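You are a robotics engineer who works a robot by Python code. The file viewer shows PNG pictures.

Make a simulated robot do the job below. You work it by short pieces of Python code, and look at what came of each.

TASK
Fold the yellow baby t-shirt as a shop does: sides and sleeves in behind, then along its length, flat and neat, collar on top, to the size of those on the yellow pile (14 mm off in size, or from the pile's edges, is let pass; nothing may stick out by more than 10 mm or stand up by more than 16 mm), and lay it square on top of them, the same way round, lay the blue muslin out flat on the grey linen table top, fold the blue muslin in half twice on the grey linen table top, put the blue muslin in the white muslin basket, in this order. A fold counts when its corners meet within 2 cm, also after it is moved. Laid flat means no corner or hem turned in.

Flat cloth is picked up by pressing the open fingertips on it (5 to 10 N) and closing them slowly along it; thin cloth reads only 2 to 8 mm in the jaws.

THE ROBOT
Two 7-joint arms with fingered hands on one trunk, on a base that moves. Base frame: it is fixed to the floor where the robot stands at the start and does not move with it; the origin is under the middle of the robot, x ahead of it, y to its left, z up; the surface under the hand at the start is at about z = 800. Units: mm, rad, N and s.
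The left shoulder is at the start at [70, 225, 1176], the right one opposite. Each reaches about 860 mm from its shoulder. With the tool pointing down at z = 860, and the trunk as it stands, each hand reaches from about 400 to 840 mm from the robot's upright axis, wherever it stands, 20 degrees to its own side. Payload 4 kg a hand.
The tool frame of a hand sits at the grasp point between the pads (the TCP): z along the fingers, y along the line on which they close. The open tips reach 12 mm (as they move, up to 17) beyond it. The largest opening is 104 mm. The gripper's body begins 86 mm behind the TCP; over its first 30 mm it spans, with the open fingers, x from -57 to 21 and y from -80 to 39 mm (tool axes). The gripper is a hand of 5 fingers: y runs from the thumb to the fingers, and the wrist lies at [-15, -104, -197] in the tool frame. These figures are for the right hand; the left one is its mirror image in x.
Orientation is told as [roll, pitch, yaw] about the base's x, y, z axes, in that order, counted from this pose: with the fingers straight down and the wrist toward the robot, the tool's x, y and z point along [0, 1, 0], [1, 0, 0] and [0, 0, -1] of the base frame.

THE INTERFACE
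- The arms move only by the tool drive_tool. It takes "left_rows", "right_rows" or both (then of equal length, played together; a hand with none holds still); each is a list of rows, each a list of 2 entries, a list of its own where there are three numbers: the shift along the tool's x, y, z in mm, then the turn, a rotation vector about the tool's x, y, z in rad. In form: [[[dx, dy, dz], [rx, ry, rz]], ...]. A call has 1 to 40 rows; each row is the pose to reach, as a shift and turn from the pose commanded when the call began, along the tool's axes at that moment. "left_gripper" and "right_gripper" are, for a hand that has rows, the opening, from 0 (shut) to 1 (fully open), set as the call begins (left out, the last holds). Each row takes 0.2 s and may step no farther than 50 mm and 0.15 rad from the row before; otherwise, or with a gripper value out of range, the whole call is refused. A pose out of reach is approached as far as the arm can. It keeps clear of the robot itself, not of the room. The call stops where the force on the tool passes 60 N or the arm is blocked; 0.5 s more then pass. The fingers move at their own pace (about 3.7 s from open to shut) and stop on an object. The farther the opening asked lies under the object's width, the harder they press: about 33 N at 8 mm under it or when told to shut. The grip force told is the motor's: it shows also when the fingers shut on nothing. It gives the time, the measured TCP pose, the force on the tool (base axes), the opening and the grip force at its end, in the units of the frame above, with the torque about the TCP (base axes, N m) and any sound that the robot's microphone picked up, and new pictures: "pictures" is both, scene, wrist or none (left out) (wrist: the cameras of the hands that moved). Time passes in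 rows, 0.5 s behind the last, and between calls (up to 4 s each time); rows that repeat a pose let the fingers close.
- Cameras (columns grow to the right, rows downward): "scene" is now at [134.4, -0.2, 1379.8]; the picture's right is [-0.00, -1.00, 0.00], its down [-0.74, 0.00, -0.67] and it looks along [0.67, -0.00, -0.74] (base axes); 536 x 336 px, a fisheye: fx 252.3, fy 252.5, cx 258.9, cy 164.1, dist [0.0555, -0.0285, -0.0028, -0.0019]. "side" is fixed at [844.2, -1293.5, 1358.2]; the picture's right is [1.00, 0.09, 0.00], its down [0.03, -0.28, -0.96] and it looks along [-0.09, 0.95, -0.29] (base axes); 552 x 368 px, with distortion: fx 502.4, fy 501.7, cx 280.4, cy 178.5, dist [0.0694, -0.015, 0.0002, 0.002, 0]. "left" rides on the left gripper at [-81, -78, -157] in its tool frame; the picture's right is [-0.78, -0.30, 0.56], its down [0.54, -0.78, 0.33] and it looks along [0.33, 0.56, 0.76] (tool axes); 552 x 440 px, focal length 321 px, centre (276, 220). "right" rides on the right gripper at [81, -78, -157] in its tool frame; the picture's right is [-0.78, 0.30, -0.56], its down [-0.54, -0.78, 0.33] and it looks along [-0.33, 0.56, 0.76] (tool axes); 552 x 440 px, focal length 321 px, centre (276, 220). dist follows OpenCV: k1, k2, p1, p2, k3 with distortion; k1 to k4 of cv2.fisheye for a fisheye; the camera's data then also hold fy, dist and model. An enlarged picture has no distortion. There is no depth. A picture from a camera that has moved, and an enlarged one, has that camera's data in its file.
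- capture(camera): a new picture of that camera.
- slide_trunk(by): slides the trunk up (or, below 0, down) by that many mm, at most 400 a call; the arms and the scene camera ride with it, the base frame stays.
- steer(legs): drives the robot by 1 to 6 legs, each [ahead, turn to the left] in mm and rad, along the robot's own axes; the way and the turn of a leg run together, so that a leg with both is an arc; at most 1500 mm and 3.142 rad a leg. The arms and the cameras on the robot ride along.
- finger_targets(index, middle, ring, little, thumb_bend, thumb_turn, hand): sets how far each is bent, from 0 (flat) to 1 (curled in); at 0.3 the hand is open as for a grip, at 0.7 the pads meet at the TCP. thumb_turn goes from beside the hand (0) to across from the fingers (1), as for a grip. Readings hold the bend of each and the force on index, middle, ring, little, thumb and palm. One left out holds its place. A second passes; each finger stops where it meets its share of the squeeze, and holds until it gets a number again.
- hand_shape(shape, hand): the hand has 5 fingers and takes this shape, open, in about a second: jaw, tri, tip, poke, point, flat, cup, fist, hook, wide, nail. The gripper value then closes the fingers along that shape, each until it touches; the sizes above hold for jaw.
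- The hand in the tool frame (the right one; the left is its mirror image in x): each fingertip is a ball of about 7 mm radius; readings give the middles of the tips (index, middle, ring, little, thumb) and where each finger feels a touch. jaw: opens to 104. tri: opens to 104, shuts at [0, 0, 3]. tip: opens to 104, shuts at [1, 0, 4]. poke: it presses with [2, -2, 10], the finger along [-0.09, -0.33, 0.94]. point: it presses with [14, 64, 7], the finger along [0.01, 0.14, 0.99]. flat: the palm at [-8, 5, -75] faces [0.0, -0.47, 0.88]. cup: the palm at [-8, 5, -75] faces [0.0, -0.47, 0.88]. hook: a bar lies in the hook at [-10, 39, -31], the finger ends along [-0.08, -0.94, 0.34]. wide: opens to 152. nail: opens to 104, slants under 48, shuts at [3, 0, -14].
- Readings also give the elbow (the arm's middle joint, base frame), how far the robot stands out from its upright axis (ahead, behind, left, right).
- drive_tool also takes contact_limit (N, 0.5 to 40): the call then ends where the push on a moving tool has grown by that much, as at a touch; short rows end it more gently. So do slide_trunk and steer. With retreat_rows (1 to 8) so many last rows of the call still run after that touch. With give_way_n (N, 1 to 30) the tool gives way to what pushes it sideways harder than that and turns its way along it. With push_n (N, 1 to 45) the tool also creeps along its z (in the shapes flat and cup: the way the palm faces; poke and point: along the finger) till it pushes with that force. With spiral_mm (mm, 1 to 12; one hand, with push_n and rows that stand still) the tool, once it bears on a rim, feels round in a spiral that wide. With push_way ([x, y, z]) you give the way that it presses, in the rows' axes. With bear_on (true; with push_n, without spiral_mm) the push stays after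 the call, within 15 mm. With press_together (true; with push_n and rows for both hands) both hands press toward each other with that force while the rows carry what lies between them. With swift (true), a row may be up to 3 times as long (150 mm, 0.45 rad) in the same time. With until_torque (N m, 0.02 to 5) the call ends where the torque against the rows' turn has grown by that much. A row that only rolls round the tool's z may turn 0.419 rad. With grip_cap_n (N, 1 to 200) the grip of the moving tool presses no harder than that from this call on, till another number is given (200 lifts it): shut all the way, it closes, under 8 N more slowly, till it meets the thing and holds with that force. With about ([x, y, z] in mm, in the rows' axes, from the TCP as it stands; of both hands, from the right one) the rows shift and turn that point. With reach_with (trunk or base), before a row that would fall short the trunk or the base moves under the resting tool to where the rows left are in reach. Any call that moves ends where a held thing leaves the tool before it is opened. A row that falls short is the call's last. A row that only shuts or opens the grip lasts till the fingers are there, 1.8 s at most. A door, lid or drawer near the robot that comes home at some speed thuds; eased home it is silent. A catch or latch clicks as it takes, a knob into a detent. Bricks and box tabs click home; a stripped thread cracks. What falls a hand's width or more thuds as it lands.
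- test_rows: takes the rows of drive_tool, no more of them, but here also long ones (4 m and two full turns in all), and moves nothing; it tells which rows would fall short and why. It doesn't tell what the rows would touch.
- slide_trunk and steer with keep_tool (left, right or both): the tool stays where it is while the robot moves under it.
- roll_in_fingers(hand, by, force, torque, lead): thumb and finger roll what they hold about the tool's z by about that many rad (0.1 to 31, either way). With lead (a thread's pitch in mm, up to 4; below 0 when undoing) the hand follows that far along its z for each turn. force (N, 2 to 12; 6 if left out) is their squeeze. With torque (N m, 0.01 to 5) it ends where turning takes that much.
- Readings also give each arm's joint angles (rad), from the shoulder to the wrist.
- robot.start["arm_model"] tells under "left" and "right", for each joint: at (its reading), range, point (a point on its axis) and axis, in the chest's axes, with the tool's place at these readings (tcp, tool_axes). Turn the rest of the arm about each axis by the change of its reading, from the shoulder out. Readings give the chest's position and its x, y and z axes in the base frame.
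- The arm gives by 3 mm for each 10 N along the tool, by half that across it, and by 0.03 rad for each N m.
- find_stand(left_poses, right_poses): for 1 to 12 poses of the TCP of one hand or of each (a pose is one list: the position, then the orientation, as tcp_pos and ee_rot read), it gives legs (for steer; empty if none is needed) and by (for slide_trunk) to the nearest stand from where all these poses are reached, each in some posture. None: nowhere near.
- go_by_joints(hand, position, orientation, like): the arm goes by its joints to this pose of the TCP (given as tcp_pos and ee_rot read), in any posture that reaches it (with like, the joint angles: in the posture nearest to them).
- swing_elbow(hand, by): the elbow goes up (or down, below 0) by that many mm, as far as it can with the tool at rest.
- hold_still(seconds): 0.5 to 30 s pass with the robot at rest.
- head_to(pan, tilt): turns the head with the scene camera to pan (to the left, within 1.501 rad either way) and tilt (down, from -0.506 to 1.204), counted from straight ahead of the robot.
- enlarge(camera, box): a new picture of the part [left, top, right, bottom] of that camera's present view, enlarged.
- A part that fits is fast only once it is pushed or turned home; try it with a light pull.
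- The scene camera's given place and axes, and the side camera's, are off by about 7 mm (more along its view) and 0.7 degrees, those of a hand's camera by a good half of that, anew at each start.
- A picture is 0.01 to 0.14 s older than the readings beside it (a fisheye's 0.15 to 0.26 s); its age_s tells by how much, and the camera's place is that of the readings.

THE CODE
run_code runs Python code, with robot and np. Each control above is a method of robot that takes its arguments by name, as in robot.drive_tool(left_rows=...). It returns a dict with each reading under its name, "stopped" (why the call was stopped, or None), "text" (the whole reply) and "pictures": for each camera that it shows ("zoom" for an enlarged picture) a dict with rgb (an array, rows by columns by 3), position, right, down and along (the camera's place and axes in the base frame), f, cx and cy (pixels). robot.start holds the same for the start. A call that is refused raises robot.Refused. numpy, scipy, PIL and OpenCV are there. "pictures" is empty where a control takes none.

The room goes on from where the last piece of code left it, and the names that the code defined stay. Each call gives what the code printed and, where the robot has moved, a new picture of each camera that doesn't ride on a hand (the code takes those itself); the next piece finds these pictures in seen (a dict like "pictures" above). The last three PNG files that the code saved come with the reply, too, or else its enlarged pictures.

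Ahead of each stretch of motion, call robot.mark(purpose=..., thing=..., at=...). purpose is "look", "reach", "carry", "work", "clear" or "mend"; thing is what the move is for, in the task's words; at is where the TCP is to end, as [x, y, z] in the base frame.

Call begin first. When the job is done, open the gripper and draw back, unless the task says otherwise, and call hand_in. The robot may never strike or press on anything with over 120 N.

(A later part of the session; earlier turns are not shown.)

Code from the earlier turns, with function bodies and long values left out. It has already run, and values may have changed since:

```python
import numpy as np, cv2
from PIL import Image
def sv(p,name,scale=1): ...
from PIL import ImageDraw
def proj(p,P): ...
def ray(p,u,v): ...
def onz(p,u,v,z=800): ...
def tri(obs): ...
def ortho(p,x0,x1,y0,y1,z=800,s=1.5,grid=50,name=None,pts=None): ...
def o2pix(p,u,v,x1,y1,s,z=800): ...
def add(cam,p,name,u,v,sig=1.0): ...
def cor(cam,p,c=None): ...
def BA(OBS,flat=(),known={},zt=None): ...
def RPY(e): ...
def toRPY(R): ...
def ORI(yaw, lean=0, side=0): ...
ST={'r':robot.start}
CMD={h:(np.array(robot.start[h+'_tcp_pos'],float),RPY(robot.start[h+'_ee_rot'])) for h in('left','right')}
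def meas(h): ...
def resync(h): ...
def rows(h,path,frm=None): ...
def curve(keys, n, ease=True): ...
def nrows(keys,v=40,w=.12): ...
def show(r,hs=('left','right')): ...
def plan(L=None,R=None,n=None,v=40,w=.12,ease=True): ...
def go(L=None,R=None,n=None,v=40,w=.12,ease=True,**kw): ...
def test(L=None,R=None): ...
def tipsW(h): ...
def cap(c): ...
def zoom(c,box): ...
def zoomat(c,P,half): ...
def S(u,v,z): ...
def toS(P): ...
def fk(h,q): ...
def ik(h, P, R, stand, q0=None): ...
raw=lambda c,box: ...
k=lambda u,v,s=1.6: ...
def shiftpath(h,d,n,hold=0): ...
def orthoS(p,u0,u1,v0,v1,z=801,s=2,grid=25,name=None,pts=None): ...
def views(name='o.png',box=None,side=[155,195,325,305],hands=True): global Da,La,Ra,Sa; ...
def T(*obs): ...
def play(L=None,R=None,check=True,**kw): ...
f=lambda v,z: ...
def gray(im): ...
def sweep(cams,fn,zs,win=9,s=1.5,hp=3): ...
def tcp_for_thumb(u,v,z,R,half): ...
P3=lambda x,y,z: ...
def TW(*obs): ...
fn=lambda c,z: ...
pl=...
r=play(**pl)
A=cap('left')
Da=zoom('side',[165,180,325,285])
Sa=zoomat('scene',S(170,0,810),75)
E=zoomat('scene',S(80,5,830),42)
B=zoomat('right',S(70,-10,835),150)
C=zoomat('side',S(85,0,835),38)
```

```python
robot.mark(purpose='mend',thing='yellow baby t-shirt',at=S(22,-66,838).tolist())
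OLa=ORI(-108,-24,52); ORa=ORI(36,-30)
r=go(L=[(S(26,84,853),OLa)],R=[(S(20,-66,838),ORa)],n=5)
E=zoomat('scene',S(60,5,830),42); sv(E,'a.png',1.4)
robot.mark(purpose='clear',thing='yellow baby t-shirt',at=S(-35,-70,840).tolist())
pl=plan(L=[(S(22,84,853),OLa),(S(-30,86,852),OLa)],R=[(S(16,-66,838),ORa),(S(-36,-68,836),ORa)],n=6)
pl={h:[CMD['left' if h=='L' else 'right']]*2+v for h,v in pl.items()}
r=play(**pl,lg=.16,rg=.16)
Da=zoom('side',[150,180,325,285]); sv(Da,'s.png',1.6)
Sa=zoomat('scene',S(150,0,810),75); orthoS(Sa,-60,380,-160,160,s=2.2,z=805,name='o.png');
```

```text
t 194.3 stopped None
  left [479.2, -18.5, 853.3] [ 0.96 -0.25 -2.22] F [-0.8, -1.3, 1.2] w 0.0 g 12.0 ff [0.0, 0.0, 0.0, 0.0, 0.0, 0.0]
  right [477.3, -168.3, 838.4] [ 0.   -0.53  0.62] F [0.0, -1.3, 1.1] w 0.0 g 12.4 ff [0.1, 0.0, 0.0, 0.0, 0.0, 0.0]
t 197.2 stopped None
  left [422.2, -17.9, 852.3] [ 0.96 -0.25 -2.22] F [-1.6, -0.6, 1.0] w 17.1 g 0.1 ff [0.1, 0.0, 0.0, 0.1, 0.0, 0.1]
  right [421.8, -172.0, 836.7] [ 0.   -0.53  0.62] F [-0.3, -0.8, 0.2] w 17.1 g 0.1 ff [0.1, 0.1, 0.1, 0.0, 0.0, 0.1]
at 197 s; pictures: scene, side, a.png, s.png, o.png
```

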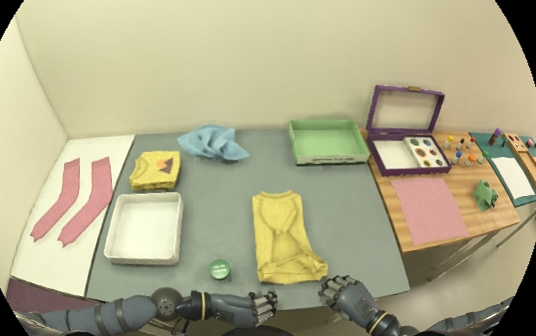

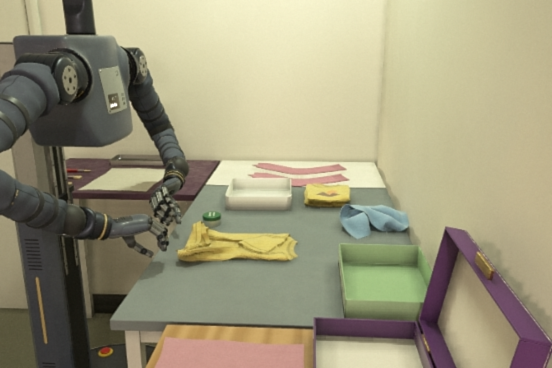

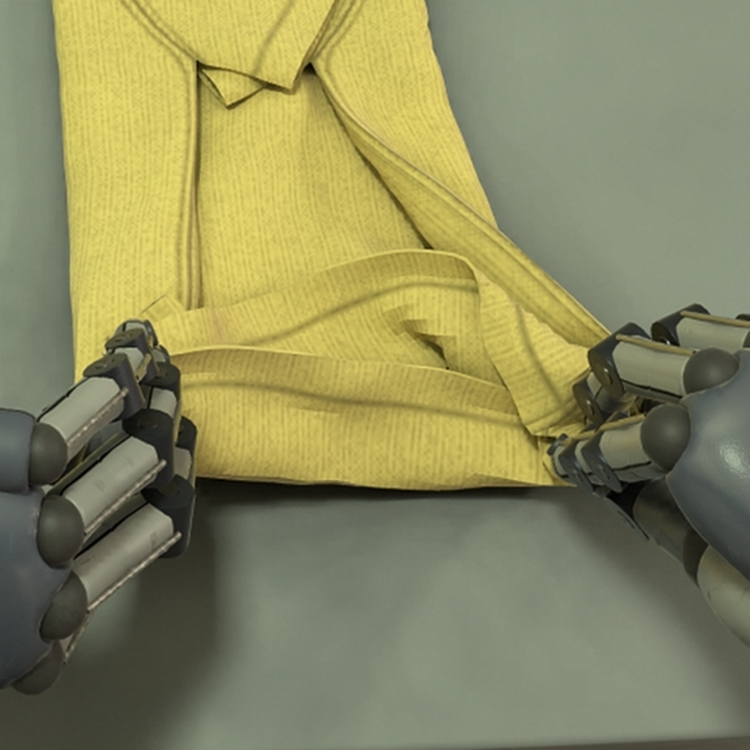

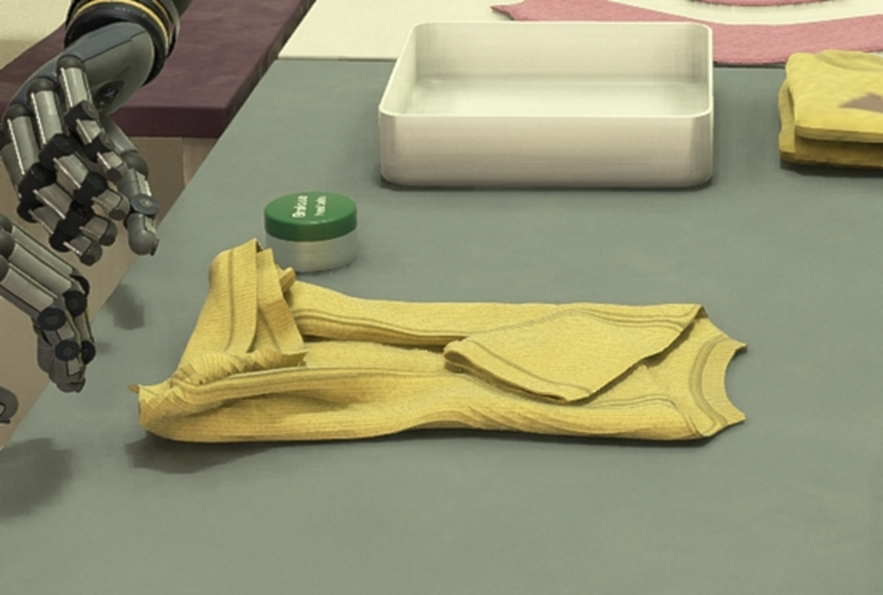

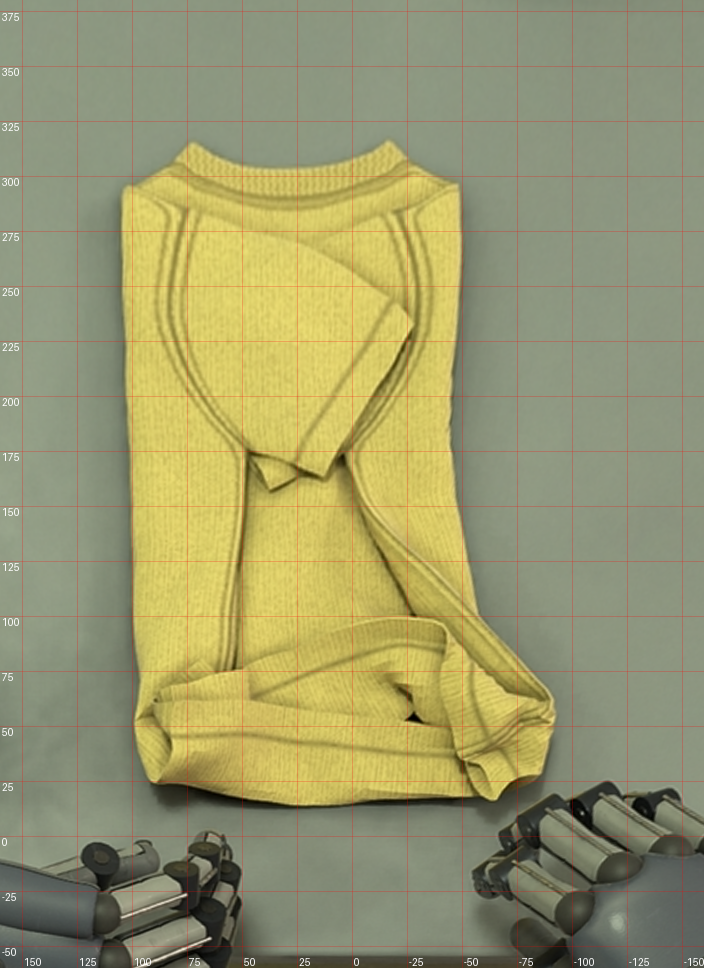

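```python
E=zoomat('scene',S(55,5,820),38); sv(E,'a.png',1.8)
B=zoomat('right',S(55,0,820),120); sv(B,'R.png',1.6)
C=zoomat('side',S(60,-10,820),32); sv(C,'s.png',1.7)
A=cap('left')
fn=lambda c,z:orthoS(c,0,140,-100,110,z=z,s=1.5,grid=0)
Z,Q=sweep([E,C],fn,np.arange(798,870,1.),win=8)
print('   ',' '.join('%4d'%v for v in range(90,-91,-12)))
for u in range(130,10,-10): print('%3d'%u,' '.join('%3d%s'%(Z[int((140-u)*1.5),int((110-v)*1.5)]-800,' ' if Q[int((140-u)*1.5),int((110-v)*1.5)]>.45 else '?') for v in range(90,-91,-12)))
```

```text
90   78   66   54   42   30   18    6   -6  -18  -30  -42  -54  -66  -78  -90
130   9?  69?  25?   5   62?  24?  30   51?  14?   2?  57?  31?   0   22?  12?  22?
120  55?  39?  61?   5   63?  37?  34?  11?  32?   2?  42?  34    0   31?  12?  52?
110  46?  65?  23?  31    6?  -2?  62?  68?  27?  16    2?  49    0   32?  16?  -2?
100   4?  67?  13?   6?   6?   0?  60?  68?  67   35?   2?  59   24    1?  22?   9?
 90  37?  10?  -2?   6    6?   8?   8?  16   18   30?  57?  41?  29?   3?  45?   9?
 80  -2?  -2?  10?  61   31?   8?  59?  62?  68?  57?   7?  28?   0?  26?  -1?  23?
 70  21?   1   28?  62   35?  25?  20   42   47    5?  40?  25?  -1?  27?  28?  43?
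 60  28?  28   27?  27?  25   32   39   44?   9?  19?  12?  17?  28?  21   27?  13?
 50  69?  -2?  -2?  -2   27?  48?  54?  23?  51?  63?   4?   6?  22   36?  27?  13 
 40  22?  38?  31   21   13?   9   37?  33?  31?  48   45?   5?  12?  45   43?  13 
 30  52?  39   32   52   45?  39   38   34   31   29   26   25?   9?  59?  35?  -1?
 20  17   16   12    6    3    0    0?  66?  64?  51?  43?  16?   9?  24?  -2   -2?
at 197 s; pictures: a.png, R.png, s.png
```

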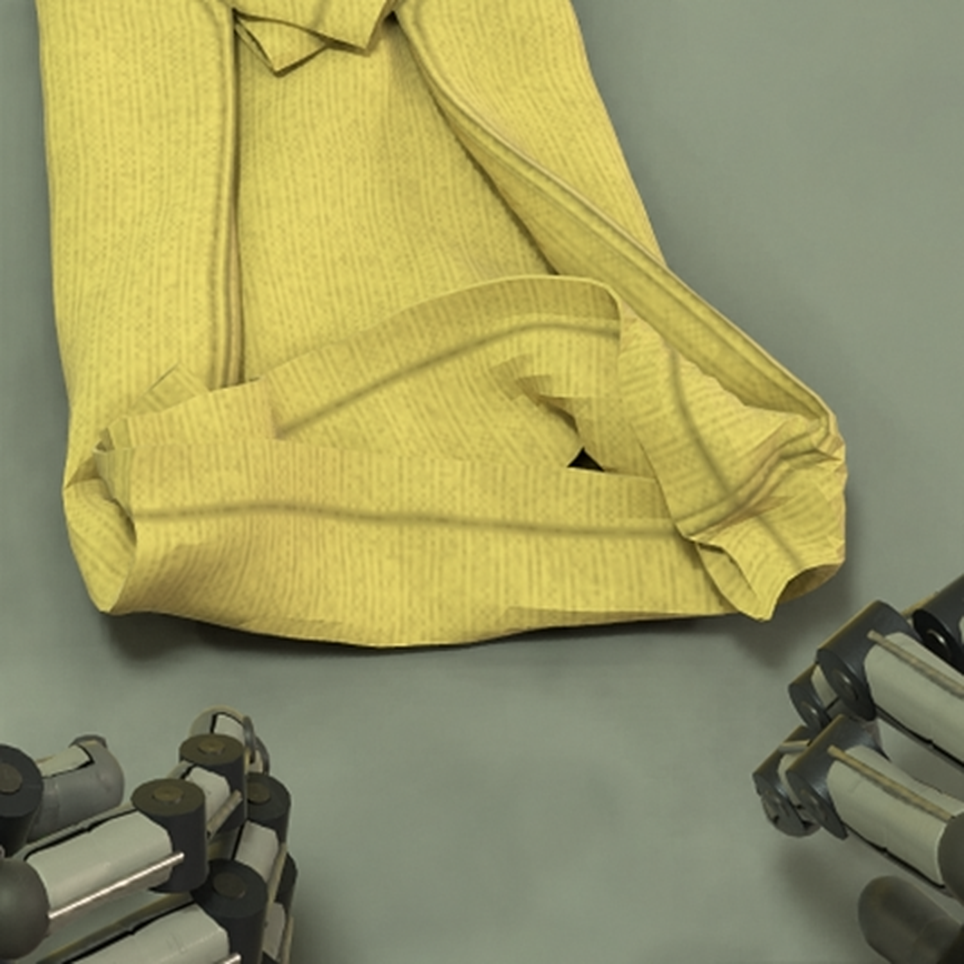

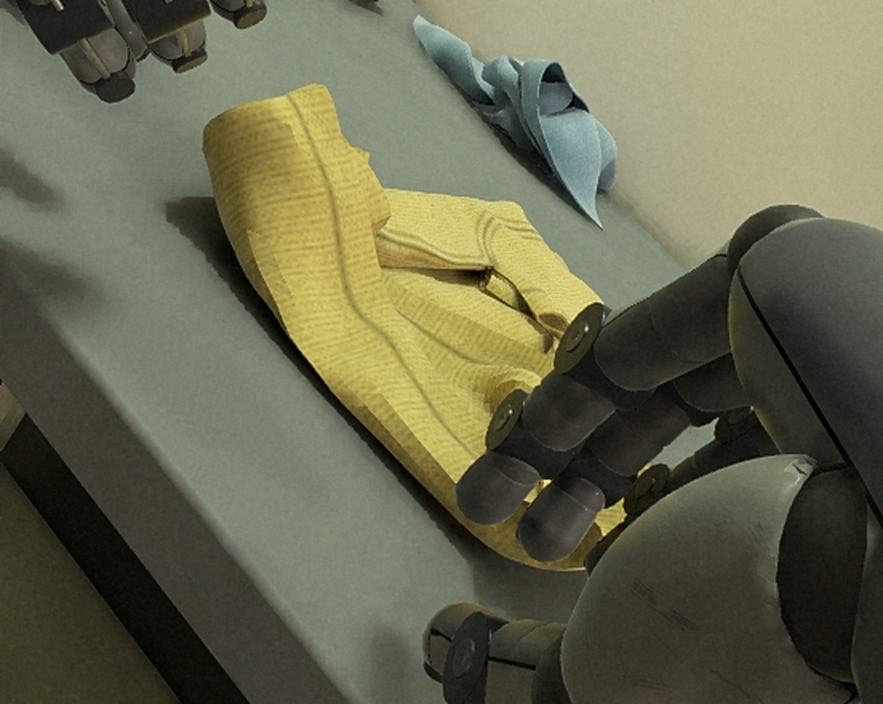

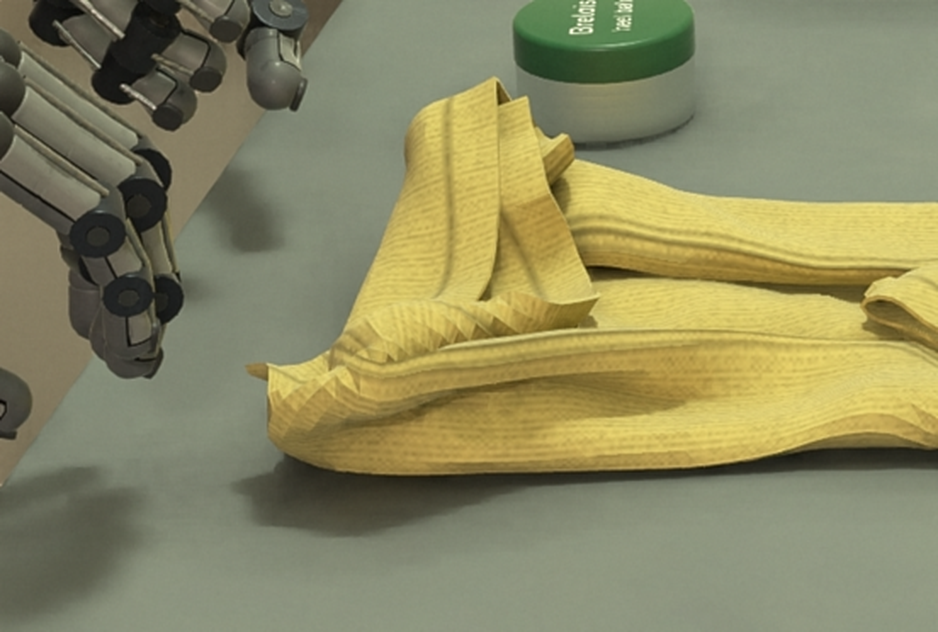

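```python
ps=cap('scene'); sv(ps,'a.png',2)
z1=zoomat('scene',S(130,27,805),85); orthoS(z1,-80,340,-140,170,z=805,s=2.4,name='b.png')
z2=zoomat('side',S(130,27,805),90); sv(z2,'c.png',1.6)
```

```text
at 197 s; pictures: a.png, b.png, c.png
```

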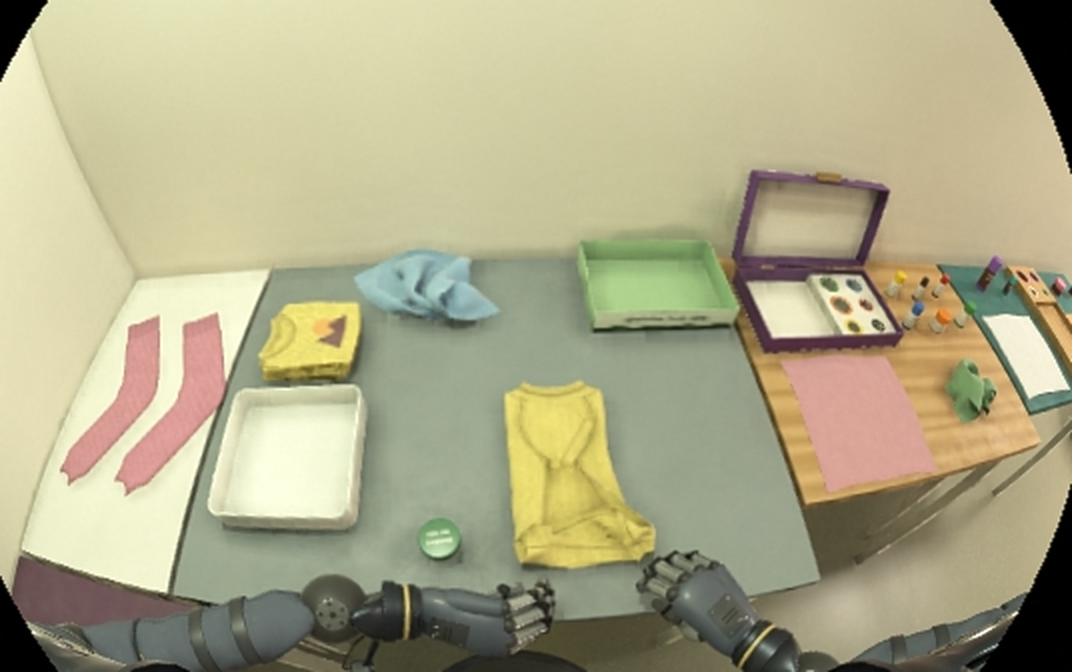

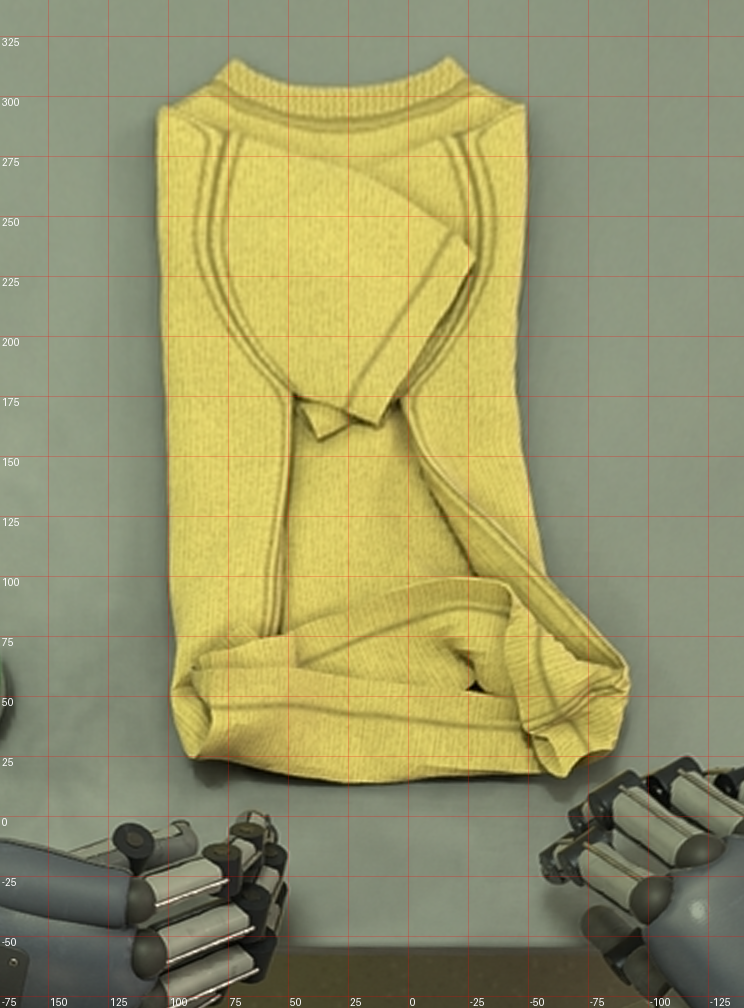

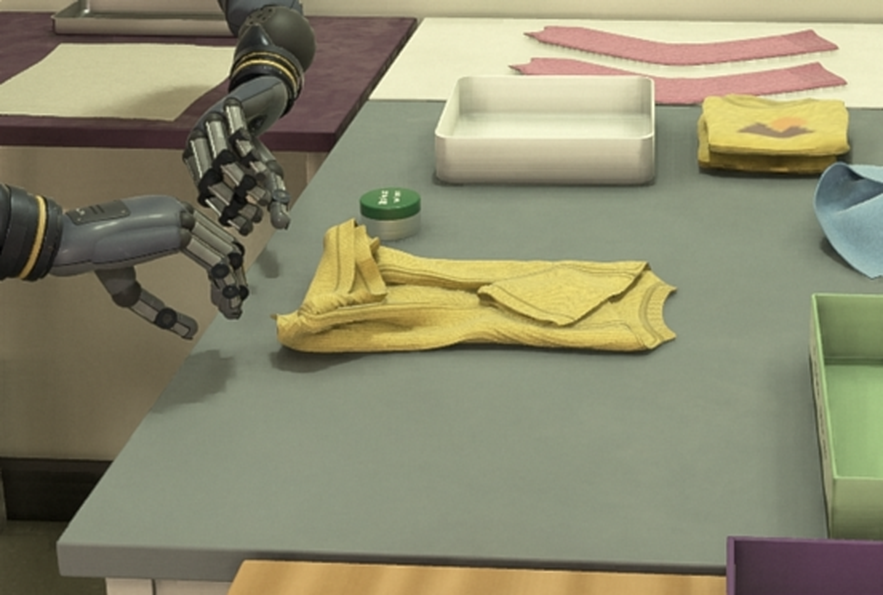

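```python
pl=cap('left'); pr=cap('right'); sv(pl,'a.png',1.6); sv(pr,'b.png',1.6)
z2=zoomat('side',S(50,0,815),46); sv(z2,'c.png',1.6)
```

```text
at 197 s; pictures: a.png, b.png, c.png
```

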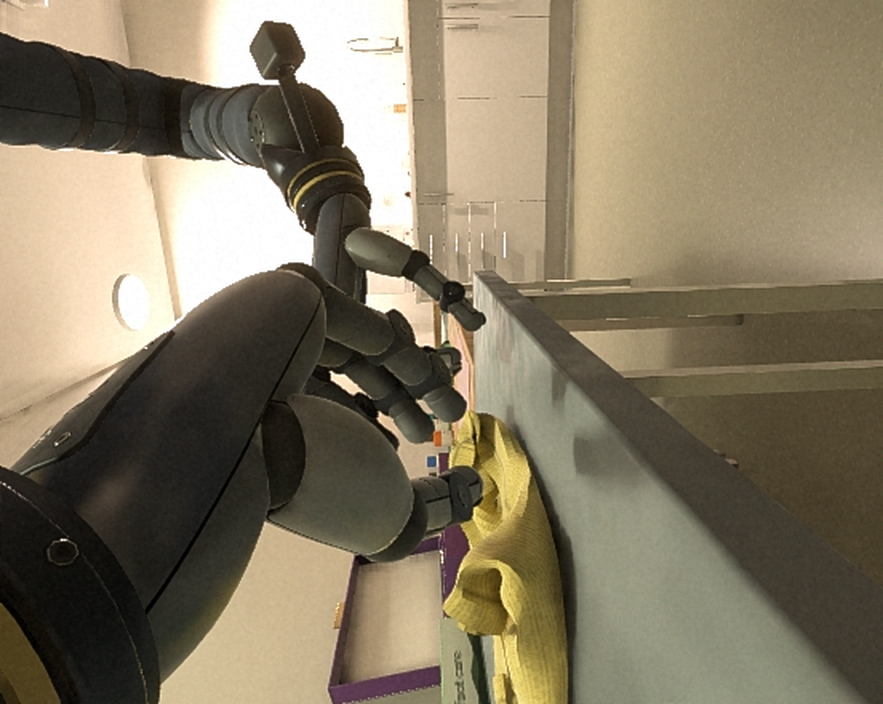

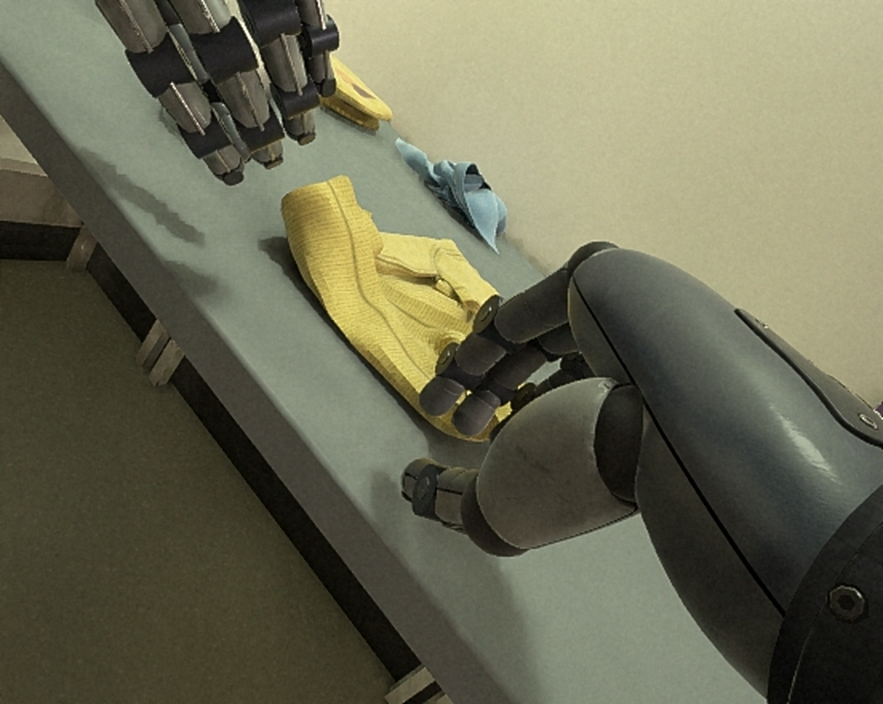

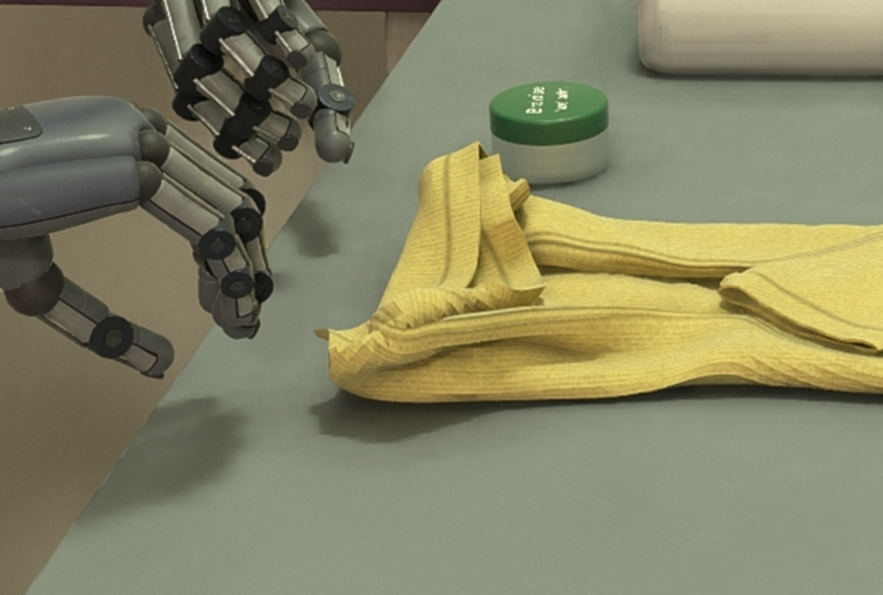

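```python
zs=zoomat('scene',S(55,5,815),45); zd=zoomat('side',S(50,0,815),46); zr=zoomat('right',S(60,25,815),95)
def anno(p,name,pts,sc=1.6):
    im=Image.fromarray(p['rgb']); im=im.resize((int(im.width*sc),int(im.height*sc)),Image.LANCZOS); D=ImageDraw.Draw(im)
    for P,lab in pts:
        u,v=proj(p,P); u=(u+.5)*sc-.5; v=(v+.5)*sc-.5
        D.ellipse([u-2,v-2,u+2,v+2],outline=(255,0,0)); D.text((u+4,v-4),lab,fill=(0,0,255))
    im.save(name)
def along(p,u,v,z0,zs_):
    # points on the ray of camera p through S(u,v,z0), at heights zs_
    P=S(u,v,z0); d=P-p['position']; return [(p['position']+d*(z-p['position'][2])/d[2],str(z)) for z in zs_]
pts=along(zs,99,-30,805,[810,820,830,840])+along(zs,88,25,805,[810,820,830,840])
anno(zs,'a.png',pts[:1]+pts[4:5]); anno(zd,'b.png',pts); anno(zr,'c.png',pts)
```

```text
at 197 s; pictures: a.png, b.png, c.png
```

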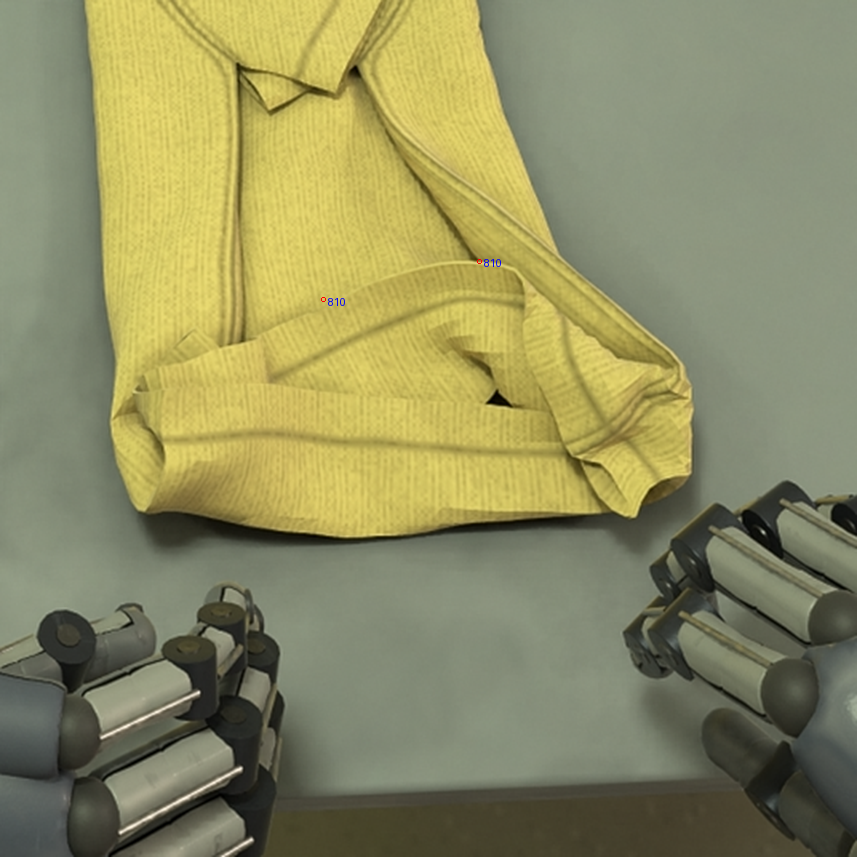

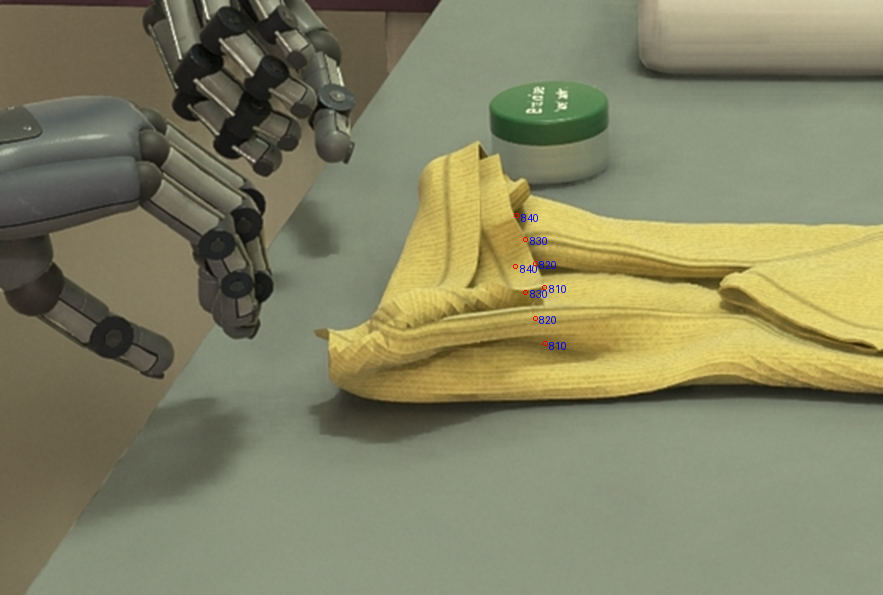

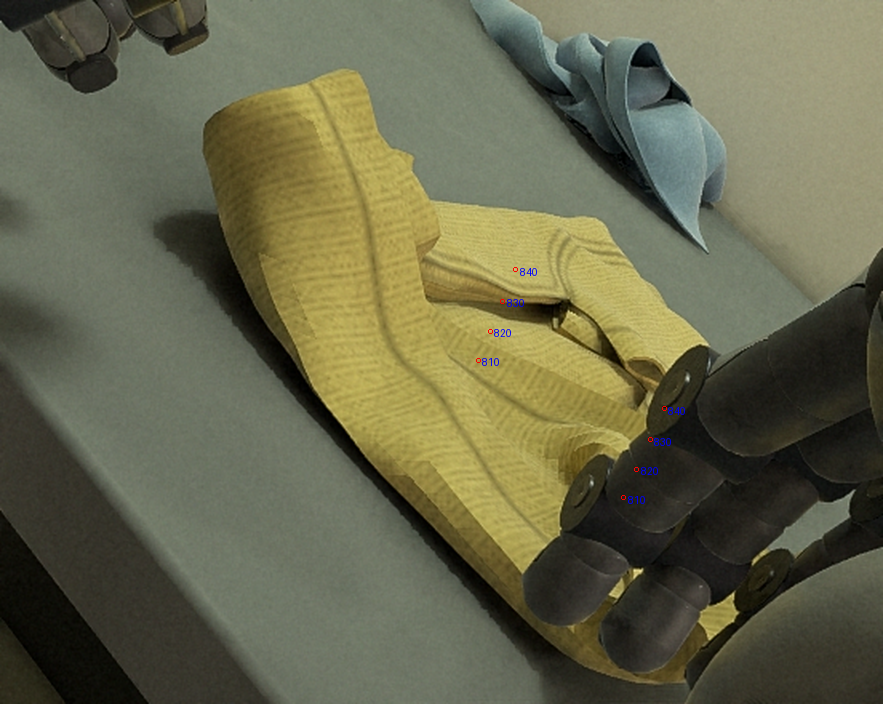

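```python
def half(g): return 7.5+52*g
def tcp_for_tip(h,u,v,z,R,g):
    return S(u,v,z)-R@np.array([11 if h=='left' else -11,half(g),4.])
RLp=ORI(-80,0); RRk=ORI(15,22); g=.5
Lk=[(S(10,70,905),ORI(-95,-15,25)),(S(170,35,880),RLp),(S(215,27,850),RLp),(S(215,27,832),RLp)]
Rk=[(S(10,-50,890),ORI(28,-10)),(tcp_for_tip('right',110,-8,875,RRk,g),RRk),(tcp_for_tip('right',118,-2,845,RRk,g),RRk),(tcp_for_tip('right',116,-2,832,RRk,g),RRk)]
pl_=plan(L=Lk,R=Rk); t=test(pl_['L'],pl_['R']); print(len(pl_['L']))
```

```text
right hand would fall short: row 5, 6, 7, 8, 9 (row 5: joint 4 at its end (1 is at the shoulder); short by 7.0 mm and 0.035 rad; another posture of the arm reaches the last pose; with reach_with the robot looks for a place from which the rows are in reach)
left fingertips at the last pose, as now bent (base frame): [[666.0, -86.0, 829.0], [683.0, -83.0, 829.0], [700.0, -79.0, 832.0], [715.0, -79.0, 845.0], [667.0, -52.0, 830.0]]
right fingertips at the last pose, as now bent (base frame): [[552.0, -89.0, 839.0], [556.0, -105.0, 840.0], [562.0, -121.0, 843.0], [572.0, -134.0, 853.0], [525.0, -102.0, 852.0]]
16
at 197 s; pictures: scene, side
```

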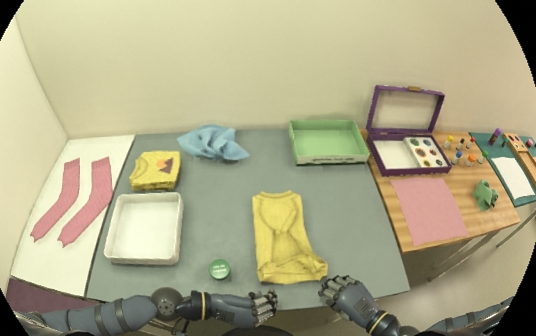

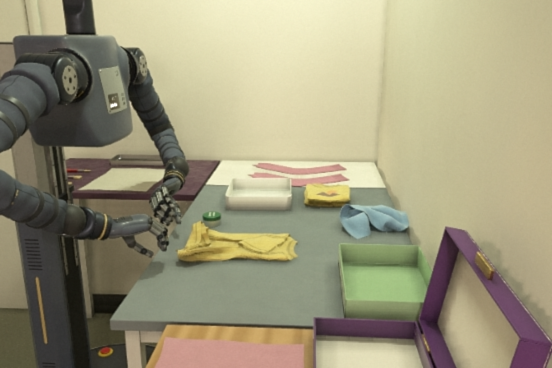

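```python
robot.mark(purpose='mend',thing='yellow baby t-shirt',at=list(map(float,Rk[-1][0])))
r=robot.steer(legs=[[-70,0]]); ST['r']=r
for h in('left','right'): CMD[h]=meas(h)
show(r); print(r['robot x, y, heading'])
Lk=[(S(-20,75,900),ORI(-95,-15,28)),(S(170,35,880),RLp),(S(215,27,850),RLp),(S(215,27,832),RLp)]
Rk=[(S(-10,-50,885),ORI(28,-10)),(tcp_for_tip('right',110,-8,872,RRk,g),RRk),(tcp_for_tip('right',118,-2,845,RRk,g),RRk),(tcp_for_tip('right',116,-2,832,RRk,g),RRk)]
pl_=plan(L=Lk,R=Rk); t=test(pl_['L'],pl_['R']); print(len(pl_['L']))
```

```text
t 198.8 stopped None
  left [353.8, -17.7, 851.9] [ 0.96 -0.25 -2.22] F [-1.6, 0.2, 2.0] w 17.1 g 0.0 ff [0.0, 0.0, 0.1, 0.0, 0.0, 0.0]
  right [353.3, -171.9, 835.9] [ 0.   -0.52  0.62] F [-0.1, -1.0, 1.0] w 17.1 g 0.1 ff [0.0, 0.0, 0.0, 0.0, 0.0, 0.0]
[90.9, -0.9, 0.006]
every row is in reach
left fingertips at the last pose, as now bent (base frame): [[666.0, -86.0, 829.0], [683.0, -83.0, 829.0], [700.0, -79.0, 832.0], [715.0, -79.0, 845.0], [666.0, -52.0, 830.0]]
right fingertips at the last pose, as now bent (base frame): [[551.0, -89.0, 839.0], [556.0, -105.0, 840.0], [562.0, -121.0, 843.0], [572.0, -134.0, 853.0], [525.0, -102.0, 852.0]]
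16
at 199 s; pictures: scene, side
```

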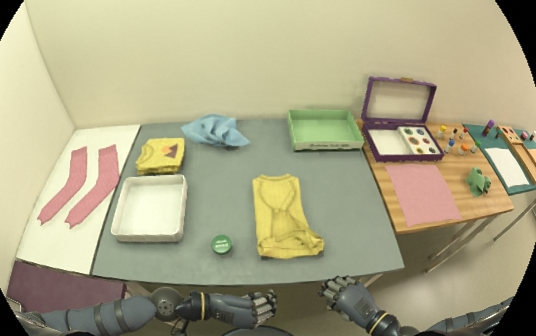

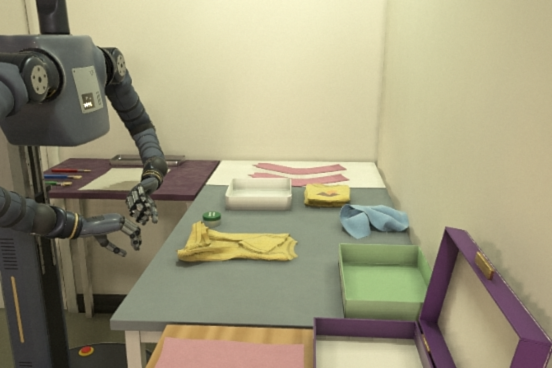

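```python
z1=zoomat('scene',S(130,27,805),80); orthoS(z1,-80,340,-140,170,z=805,s=2.4,name='a.png')
r=play(**pl_,lg=0.3,rg=g); show(r)
print([ (np.round(toS(p),0),round(p[2])) for p in tipsW('right')])
pr=cap('right'); sv(pr,'b.png',1.6)
z2=zoomat('side',S(100,0,825),60); sv(z2,'c.png',1.6)
```

```text
t 202.4 stopped None
  left [669.2, -69.3, 832.3] [ 0.   0.  -1.4] F [1.3, -0.6, 2.1] w 31.5 g 0.0 ff [0.0, 0.0, 0.0, 0.0, 0.0, 0.0]
  right [539.9, -98.6, 849.0] [0.   0.38 0.26] F [-0.3, -0.5, 1.7] w 51.1 g 0.1 ff [0.0, 0.0, 0.1, 0.0, 0.0, 0.0]
t 202.4 stopped None
  left [669.2, -69.3, 832.3] [ 0.   0.  -1.4] F [1.3, -0.6, 2.1] w 31.5 g 0.0 ff [0.0, 0.0, 0.0, 0.0, 0.0, 0.0]
  right [539.9, -98.6, 849.0] [0.   0.38 0.26] F [-0.3, -0.5, 1.7] w 51.1 g 0.1 ff [0.0, 0.0, 0.1, 0.0, 0.0, 0.0]
[(array([111.,  14.]), 833), (array([114.,  -2.]), 833), (array([119., -18.]), 837), (array([129., -32.]), 847), (array([52., -5.]), 859)]
at 202 s; pictures: scene, side, a.png, b.png, c.png
```

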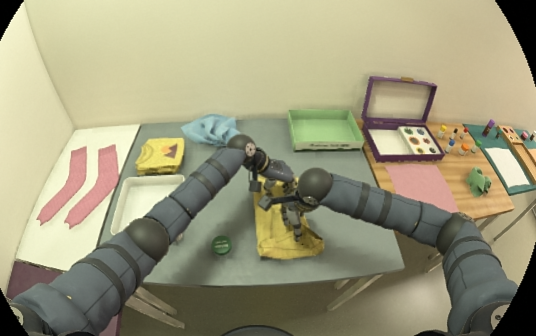

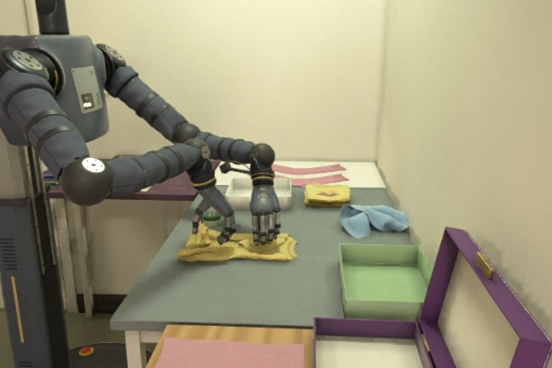

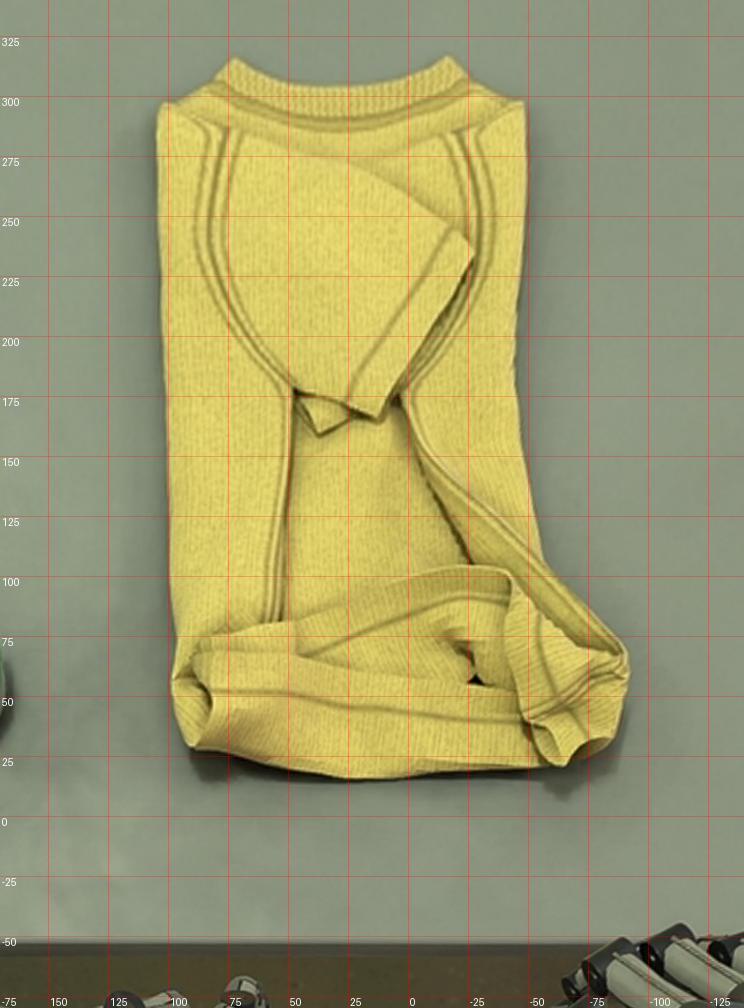

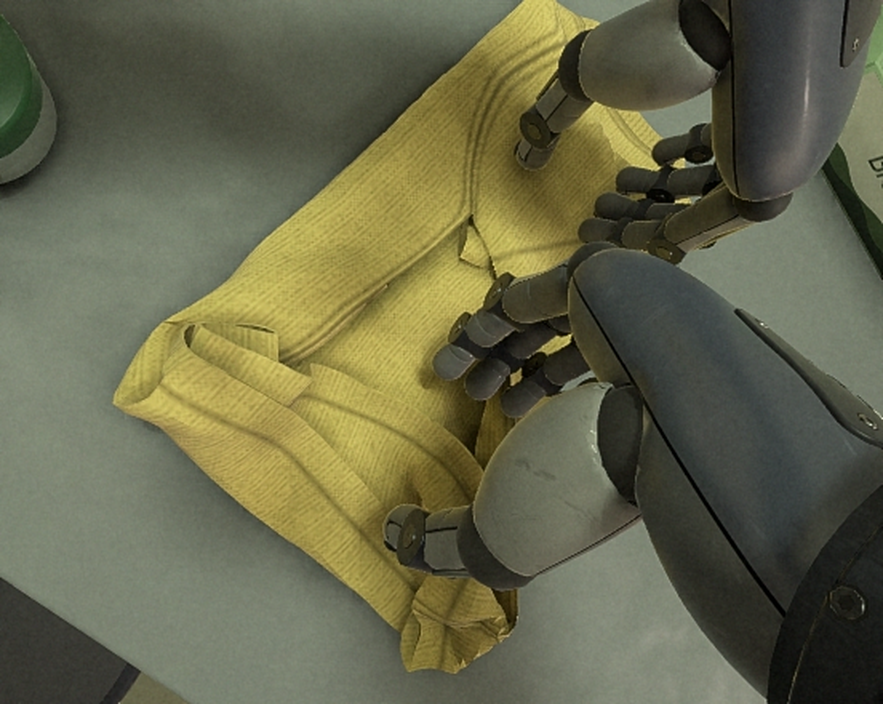

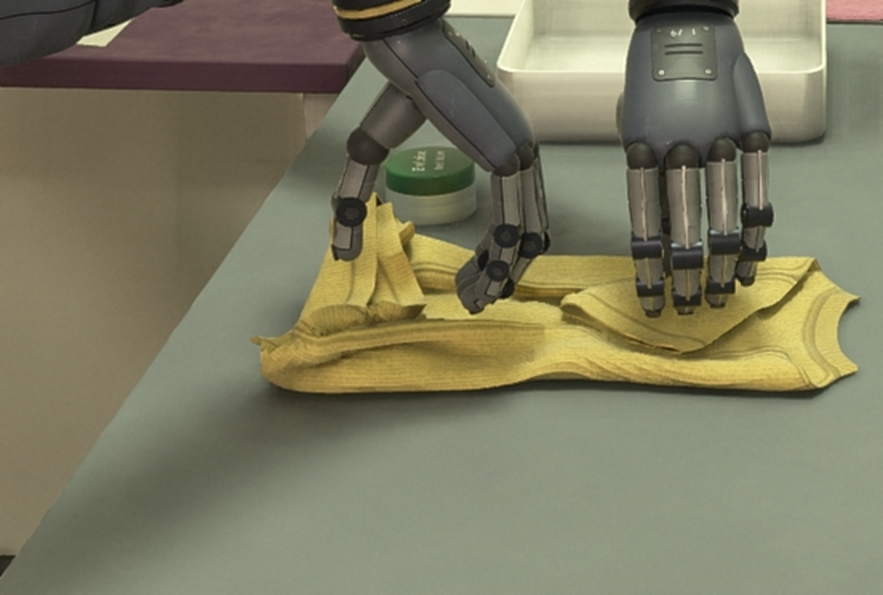

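```python
robot.mark(purpose='mend',thing='yellow baby t-shirt',at=list(map(float,tcp_for_tip('right',-20,8,818,ORI(10,12),g))))
r=go(L=[(S(215,27,815),RLp)],R=[(tcp_for_tip('right',113,3,815,RRk,g),RRk)],n=4); show(r)
def rk(u,v,z,yaw,lean): R=ORI(yaw,lean); return (tcp_for_tip('right',u,v,z,R,g),R)
r=go(R=[rk(90,3,815,15,22),rk(72,4,818,14,22),rk(50,5,832,12,20)],n=8); show(r)
pr=cap('right'); sv(pr,'b.png',1.6)
z2=zoomat('side',S(70,0,825),60); sv(z2,'c.png',1.6)
```

```text
t 203.9 stopped None
  left [669.8, -69.6, 817.5] [ 0.   0.  -1.4] F [0.4, 0.2, 5.6] w 31.8 g 0.1 ff [0.0, 0.0, 0.1, 0.0, 0.0, 0.1]
  right [536.6, -93.7, 831.9] [0.   0.38 0.26] F [0.1, 0.2, 1.6] w 51.1 g 0.1 ff [0.0, 0.0, 0.0, 0.1, 0.0, 0.1]
t 203.9 stopped None
  left [669.8, -69.6, 817.5] [ 0.   0.  -1.4] F [0.4, 0.2, 5.6] w 31.8 g 0.1 ff [0.0, 0.0, 0.1, 0.0, 0.0, 0.1]
  right [536.6, -93.7, 831.9] [0.   0.38 0.26] F [0.1, 0.2, 1.6] w 51.1 g 0.1 ff [0.0, 0.0, 0.0, 0.1, 0.0, 0.1]
t 206.0 stopped None
  right [474.6, -92.6, 848.2] [-0.    0.34  0.21] F [3.7, -0.5, 0.4] w 53.9 g 0.0 ff [0.0, 0.0, 0.0, 0.0, 0.0, 0.0]
t 206.0 stopped None
  left [669.0, -70.1, 817.4] [ 0.  -0.  -1.4] F [-1.8, -0.4, 5.8] w 32.2 g 0.0 ff [0.0, 0.1, 0.1, 0.0, 0.0, 0.1]
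  right [474.6, -92.6, 848.2] [-0.    0.34  0.21] F [3.7, -0.5, 0.4] w 53.9 g 0.0 ff [0.0, 0.0, 0.0, 0.0, 0.0, 0.0]
at 207 s; pictures: scene, side, b.png, c.png
```

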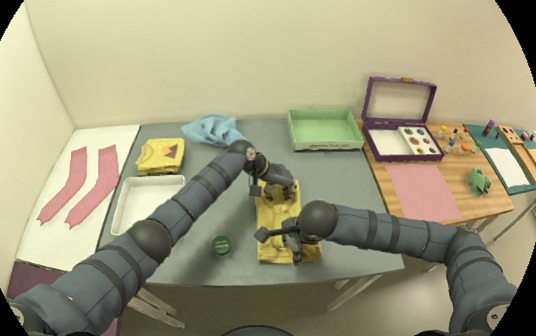

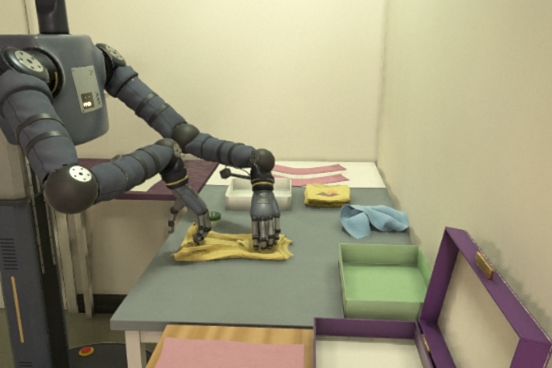

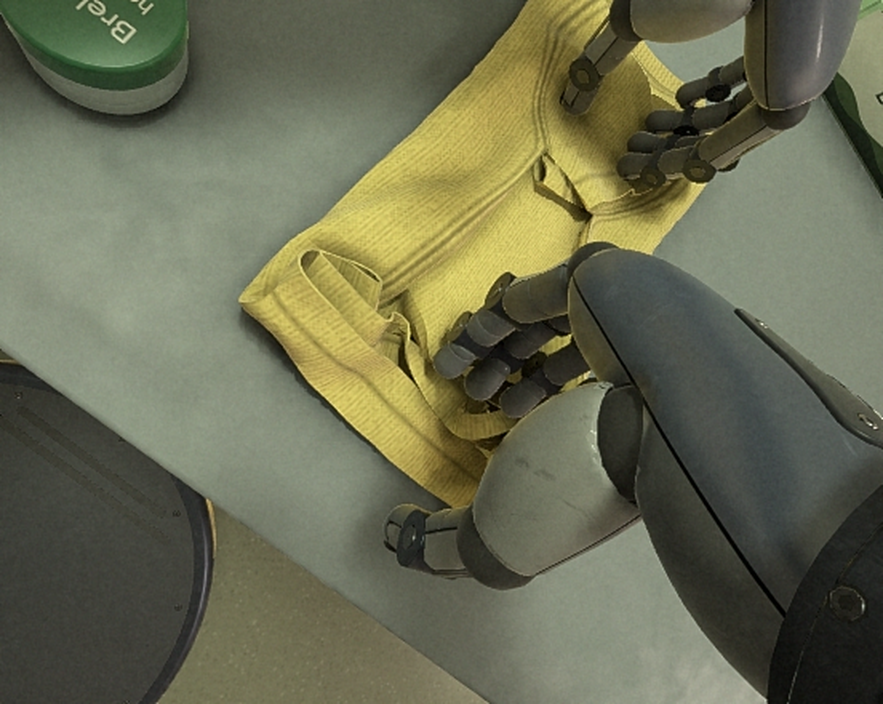

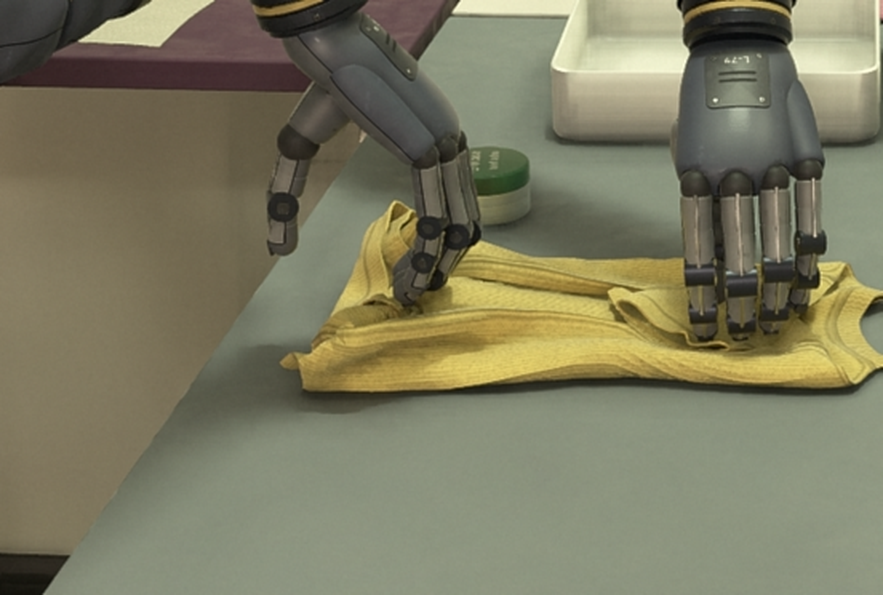

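```python
zr=zoomat('right',S(40,15,820),95); sv(zr,'a.png',1.6)
pl=cap('left'); sv(pl,'b.png',1.6)
zs=zoomat('scene',S(55,5,815),45); sv(zs,'c.png',1.6)
```

```text
at 207 s; pictures: a.png, b.png, c.png
```

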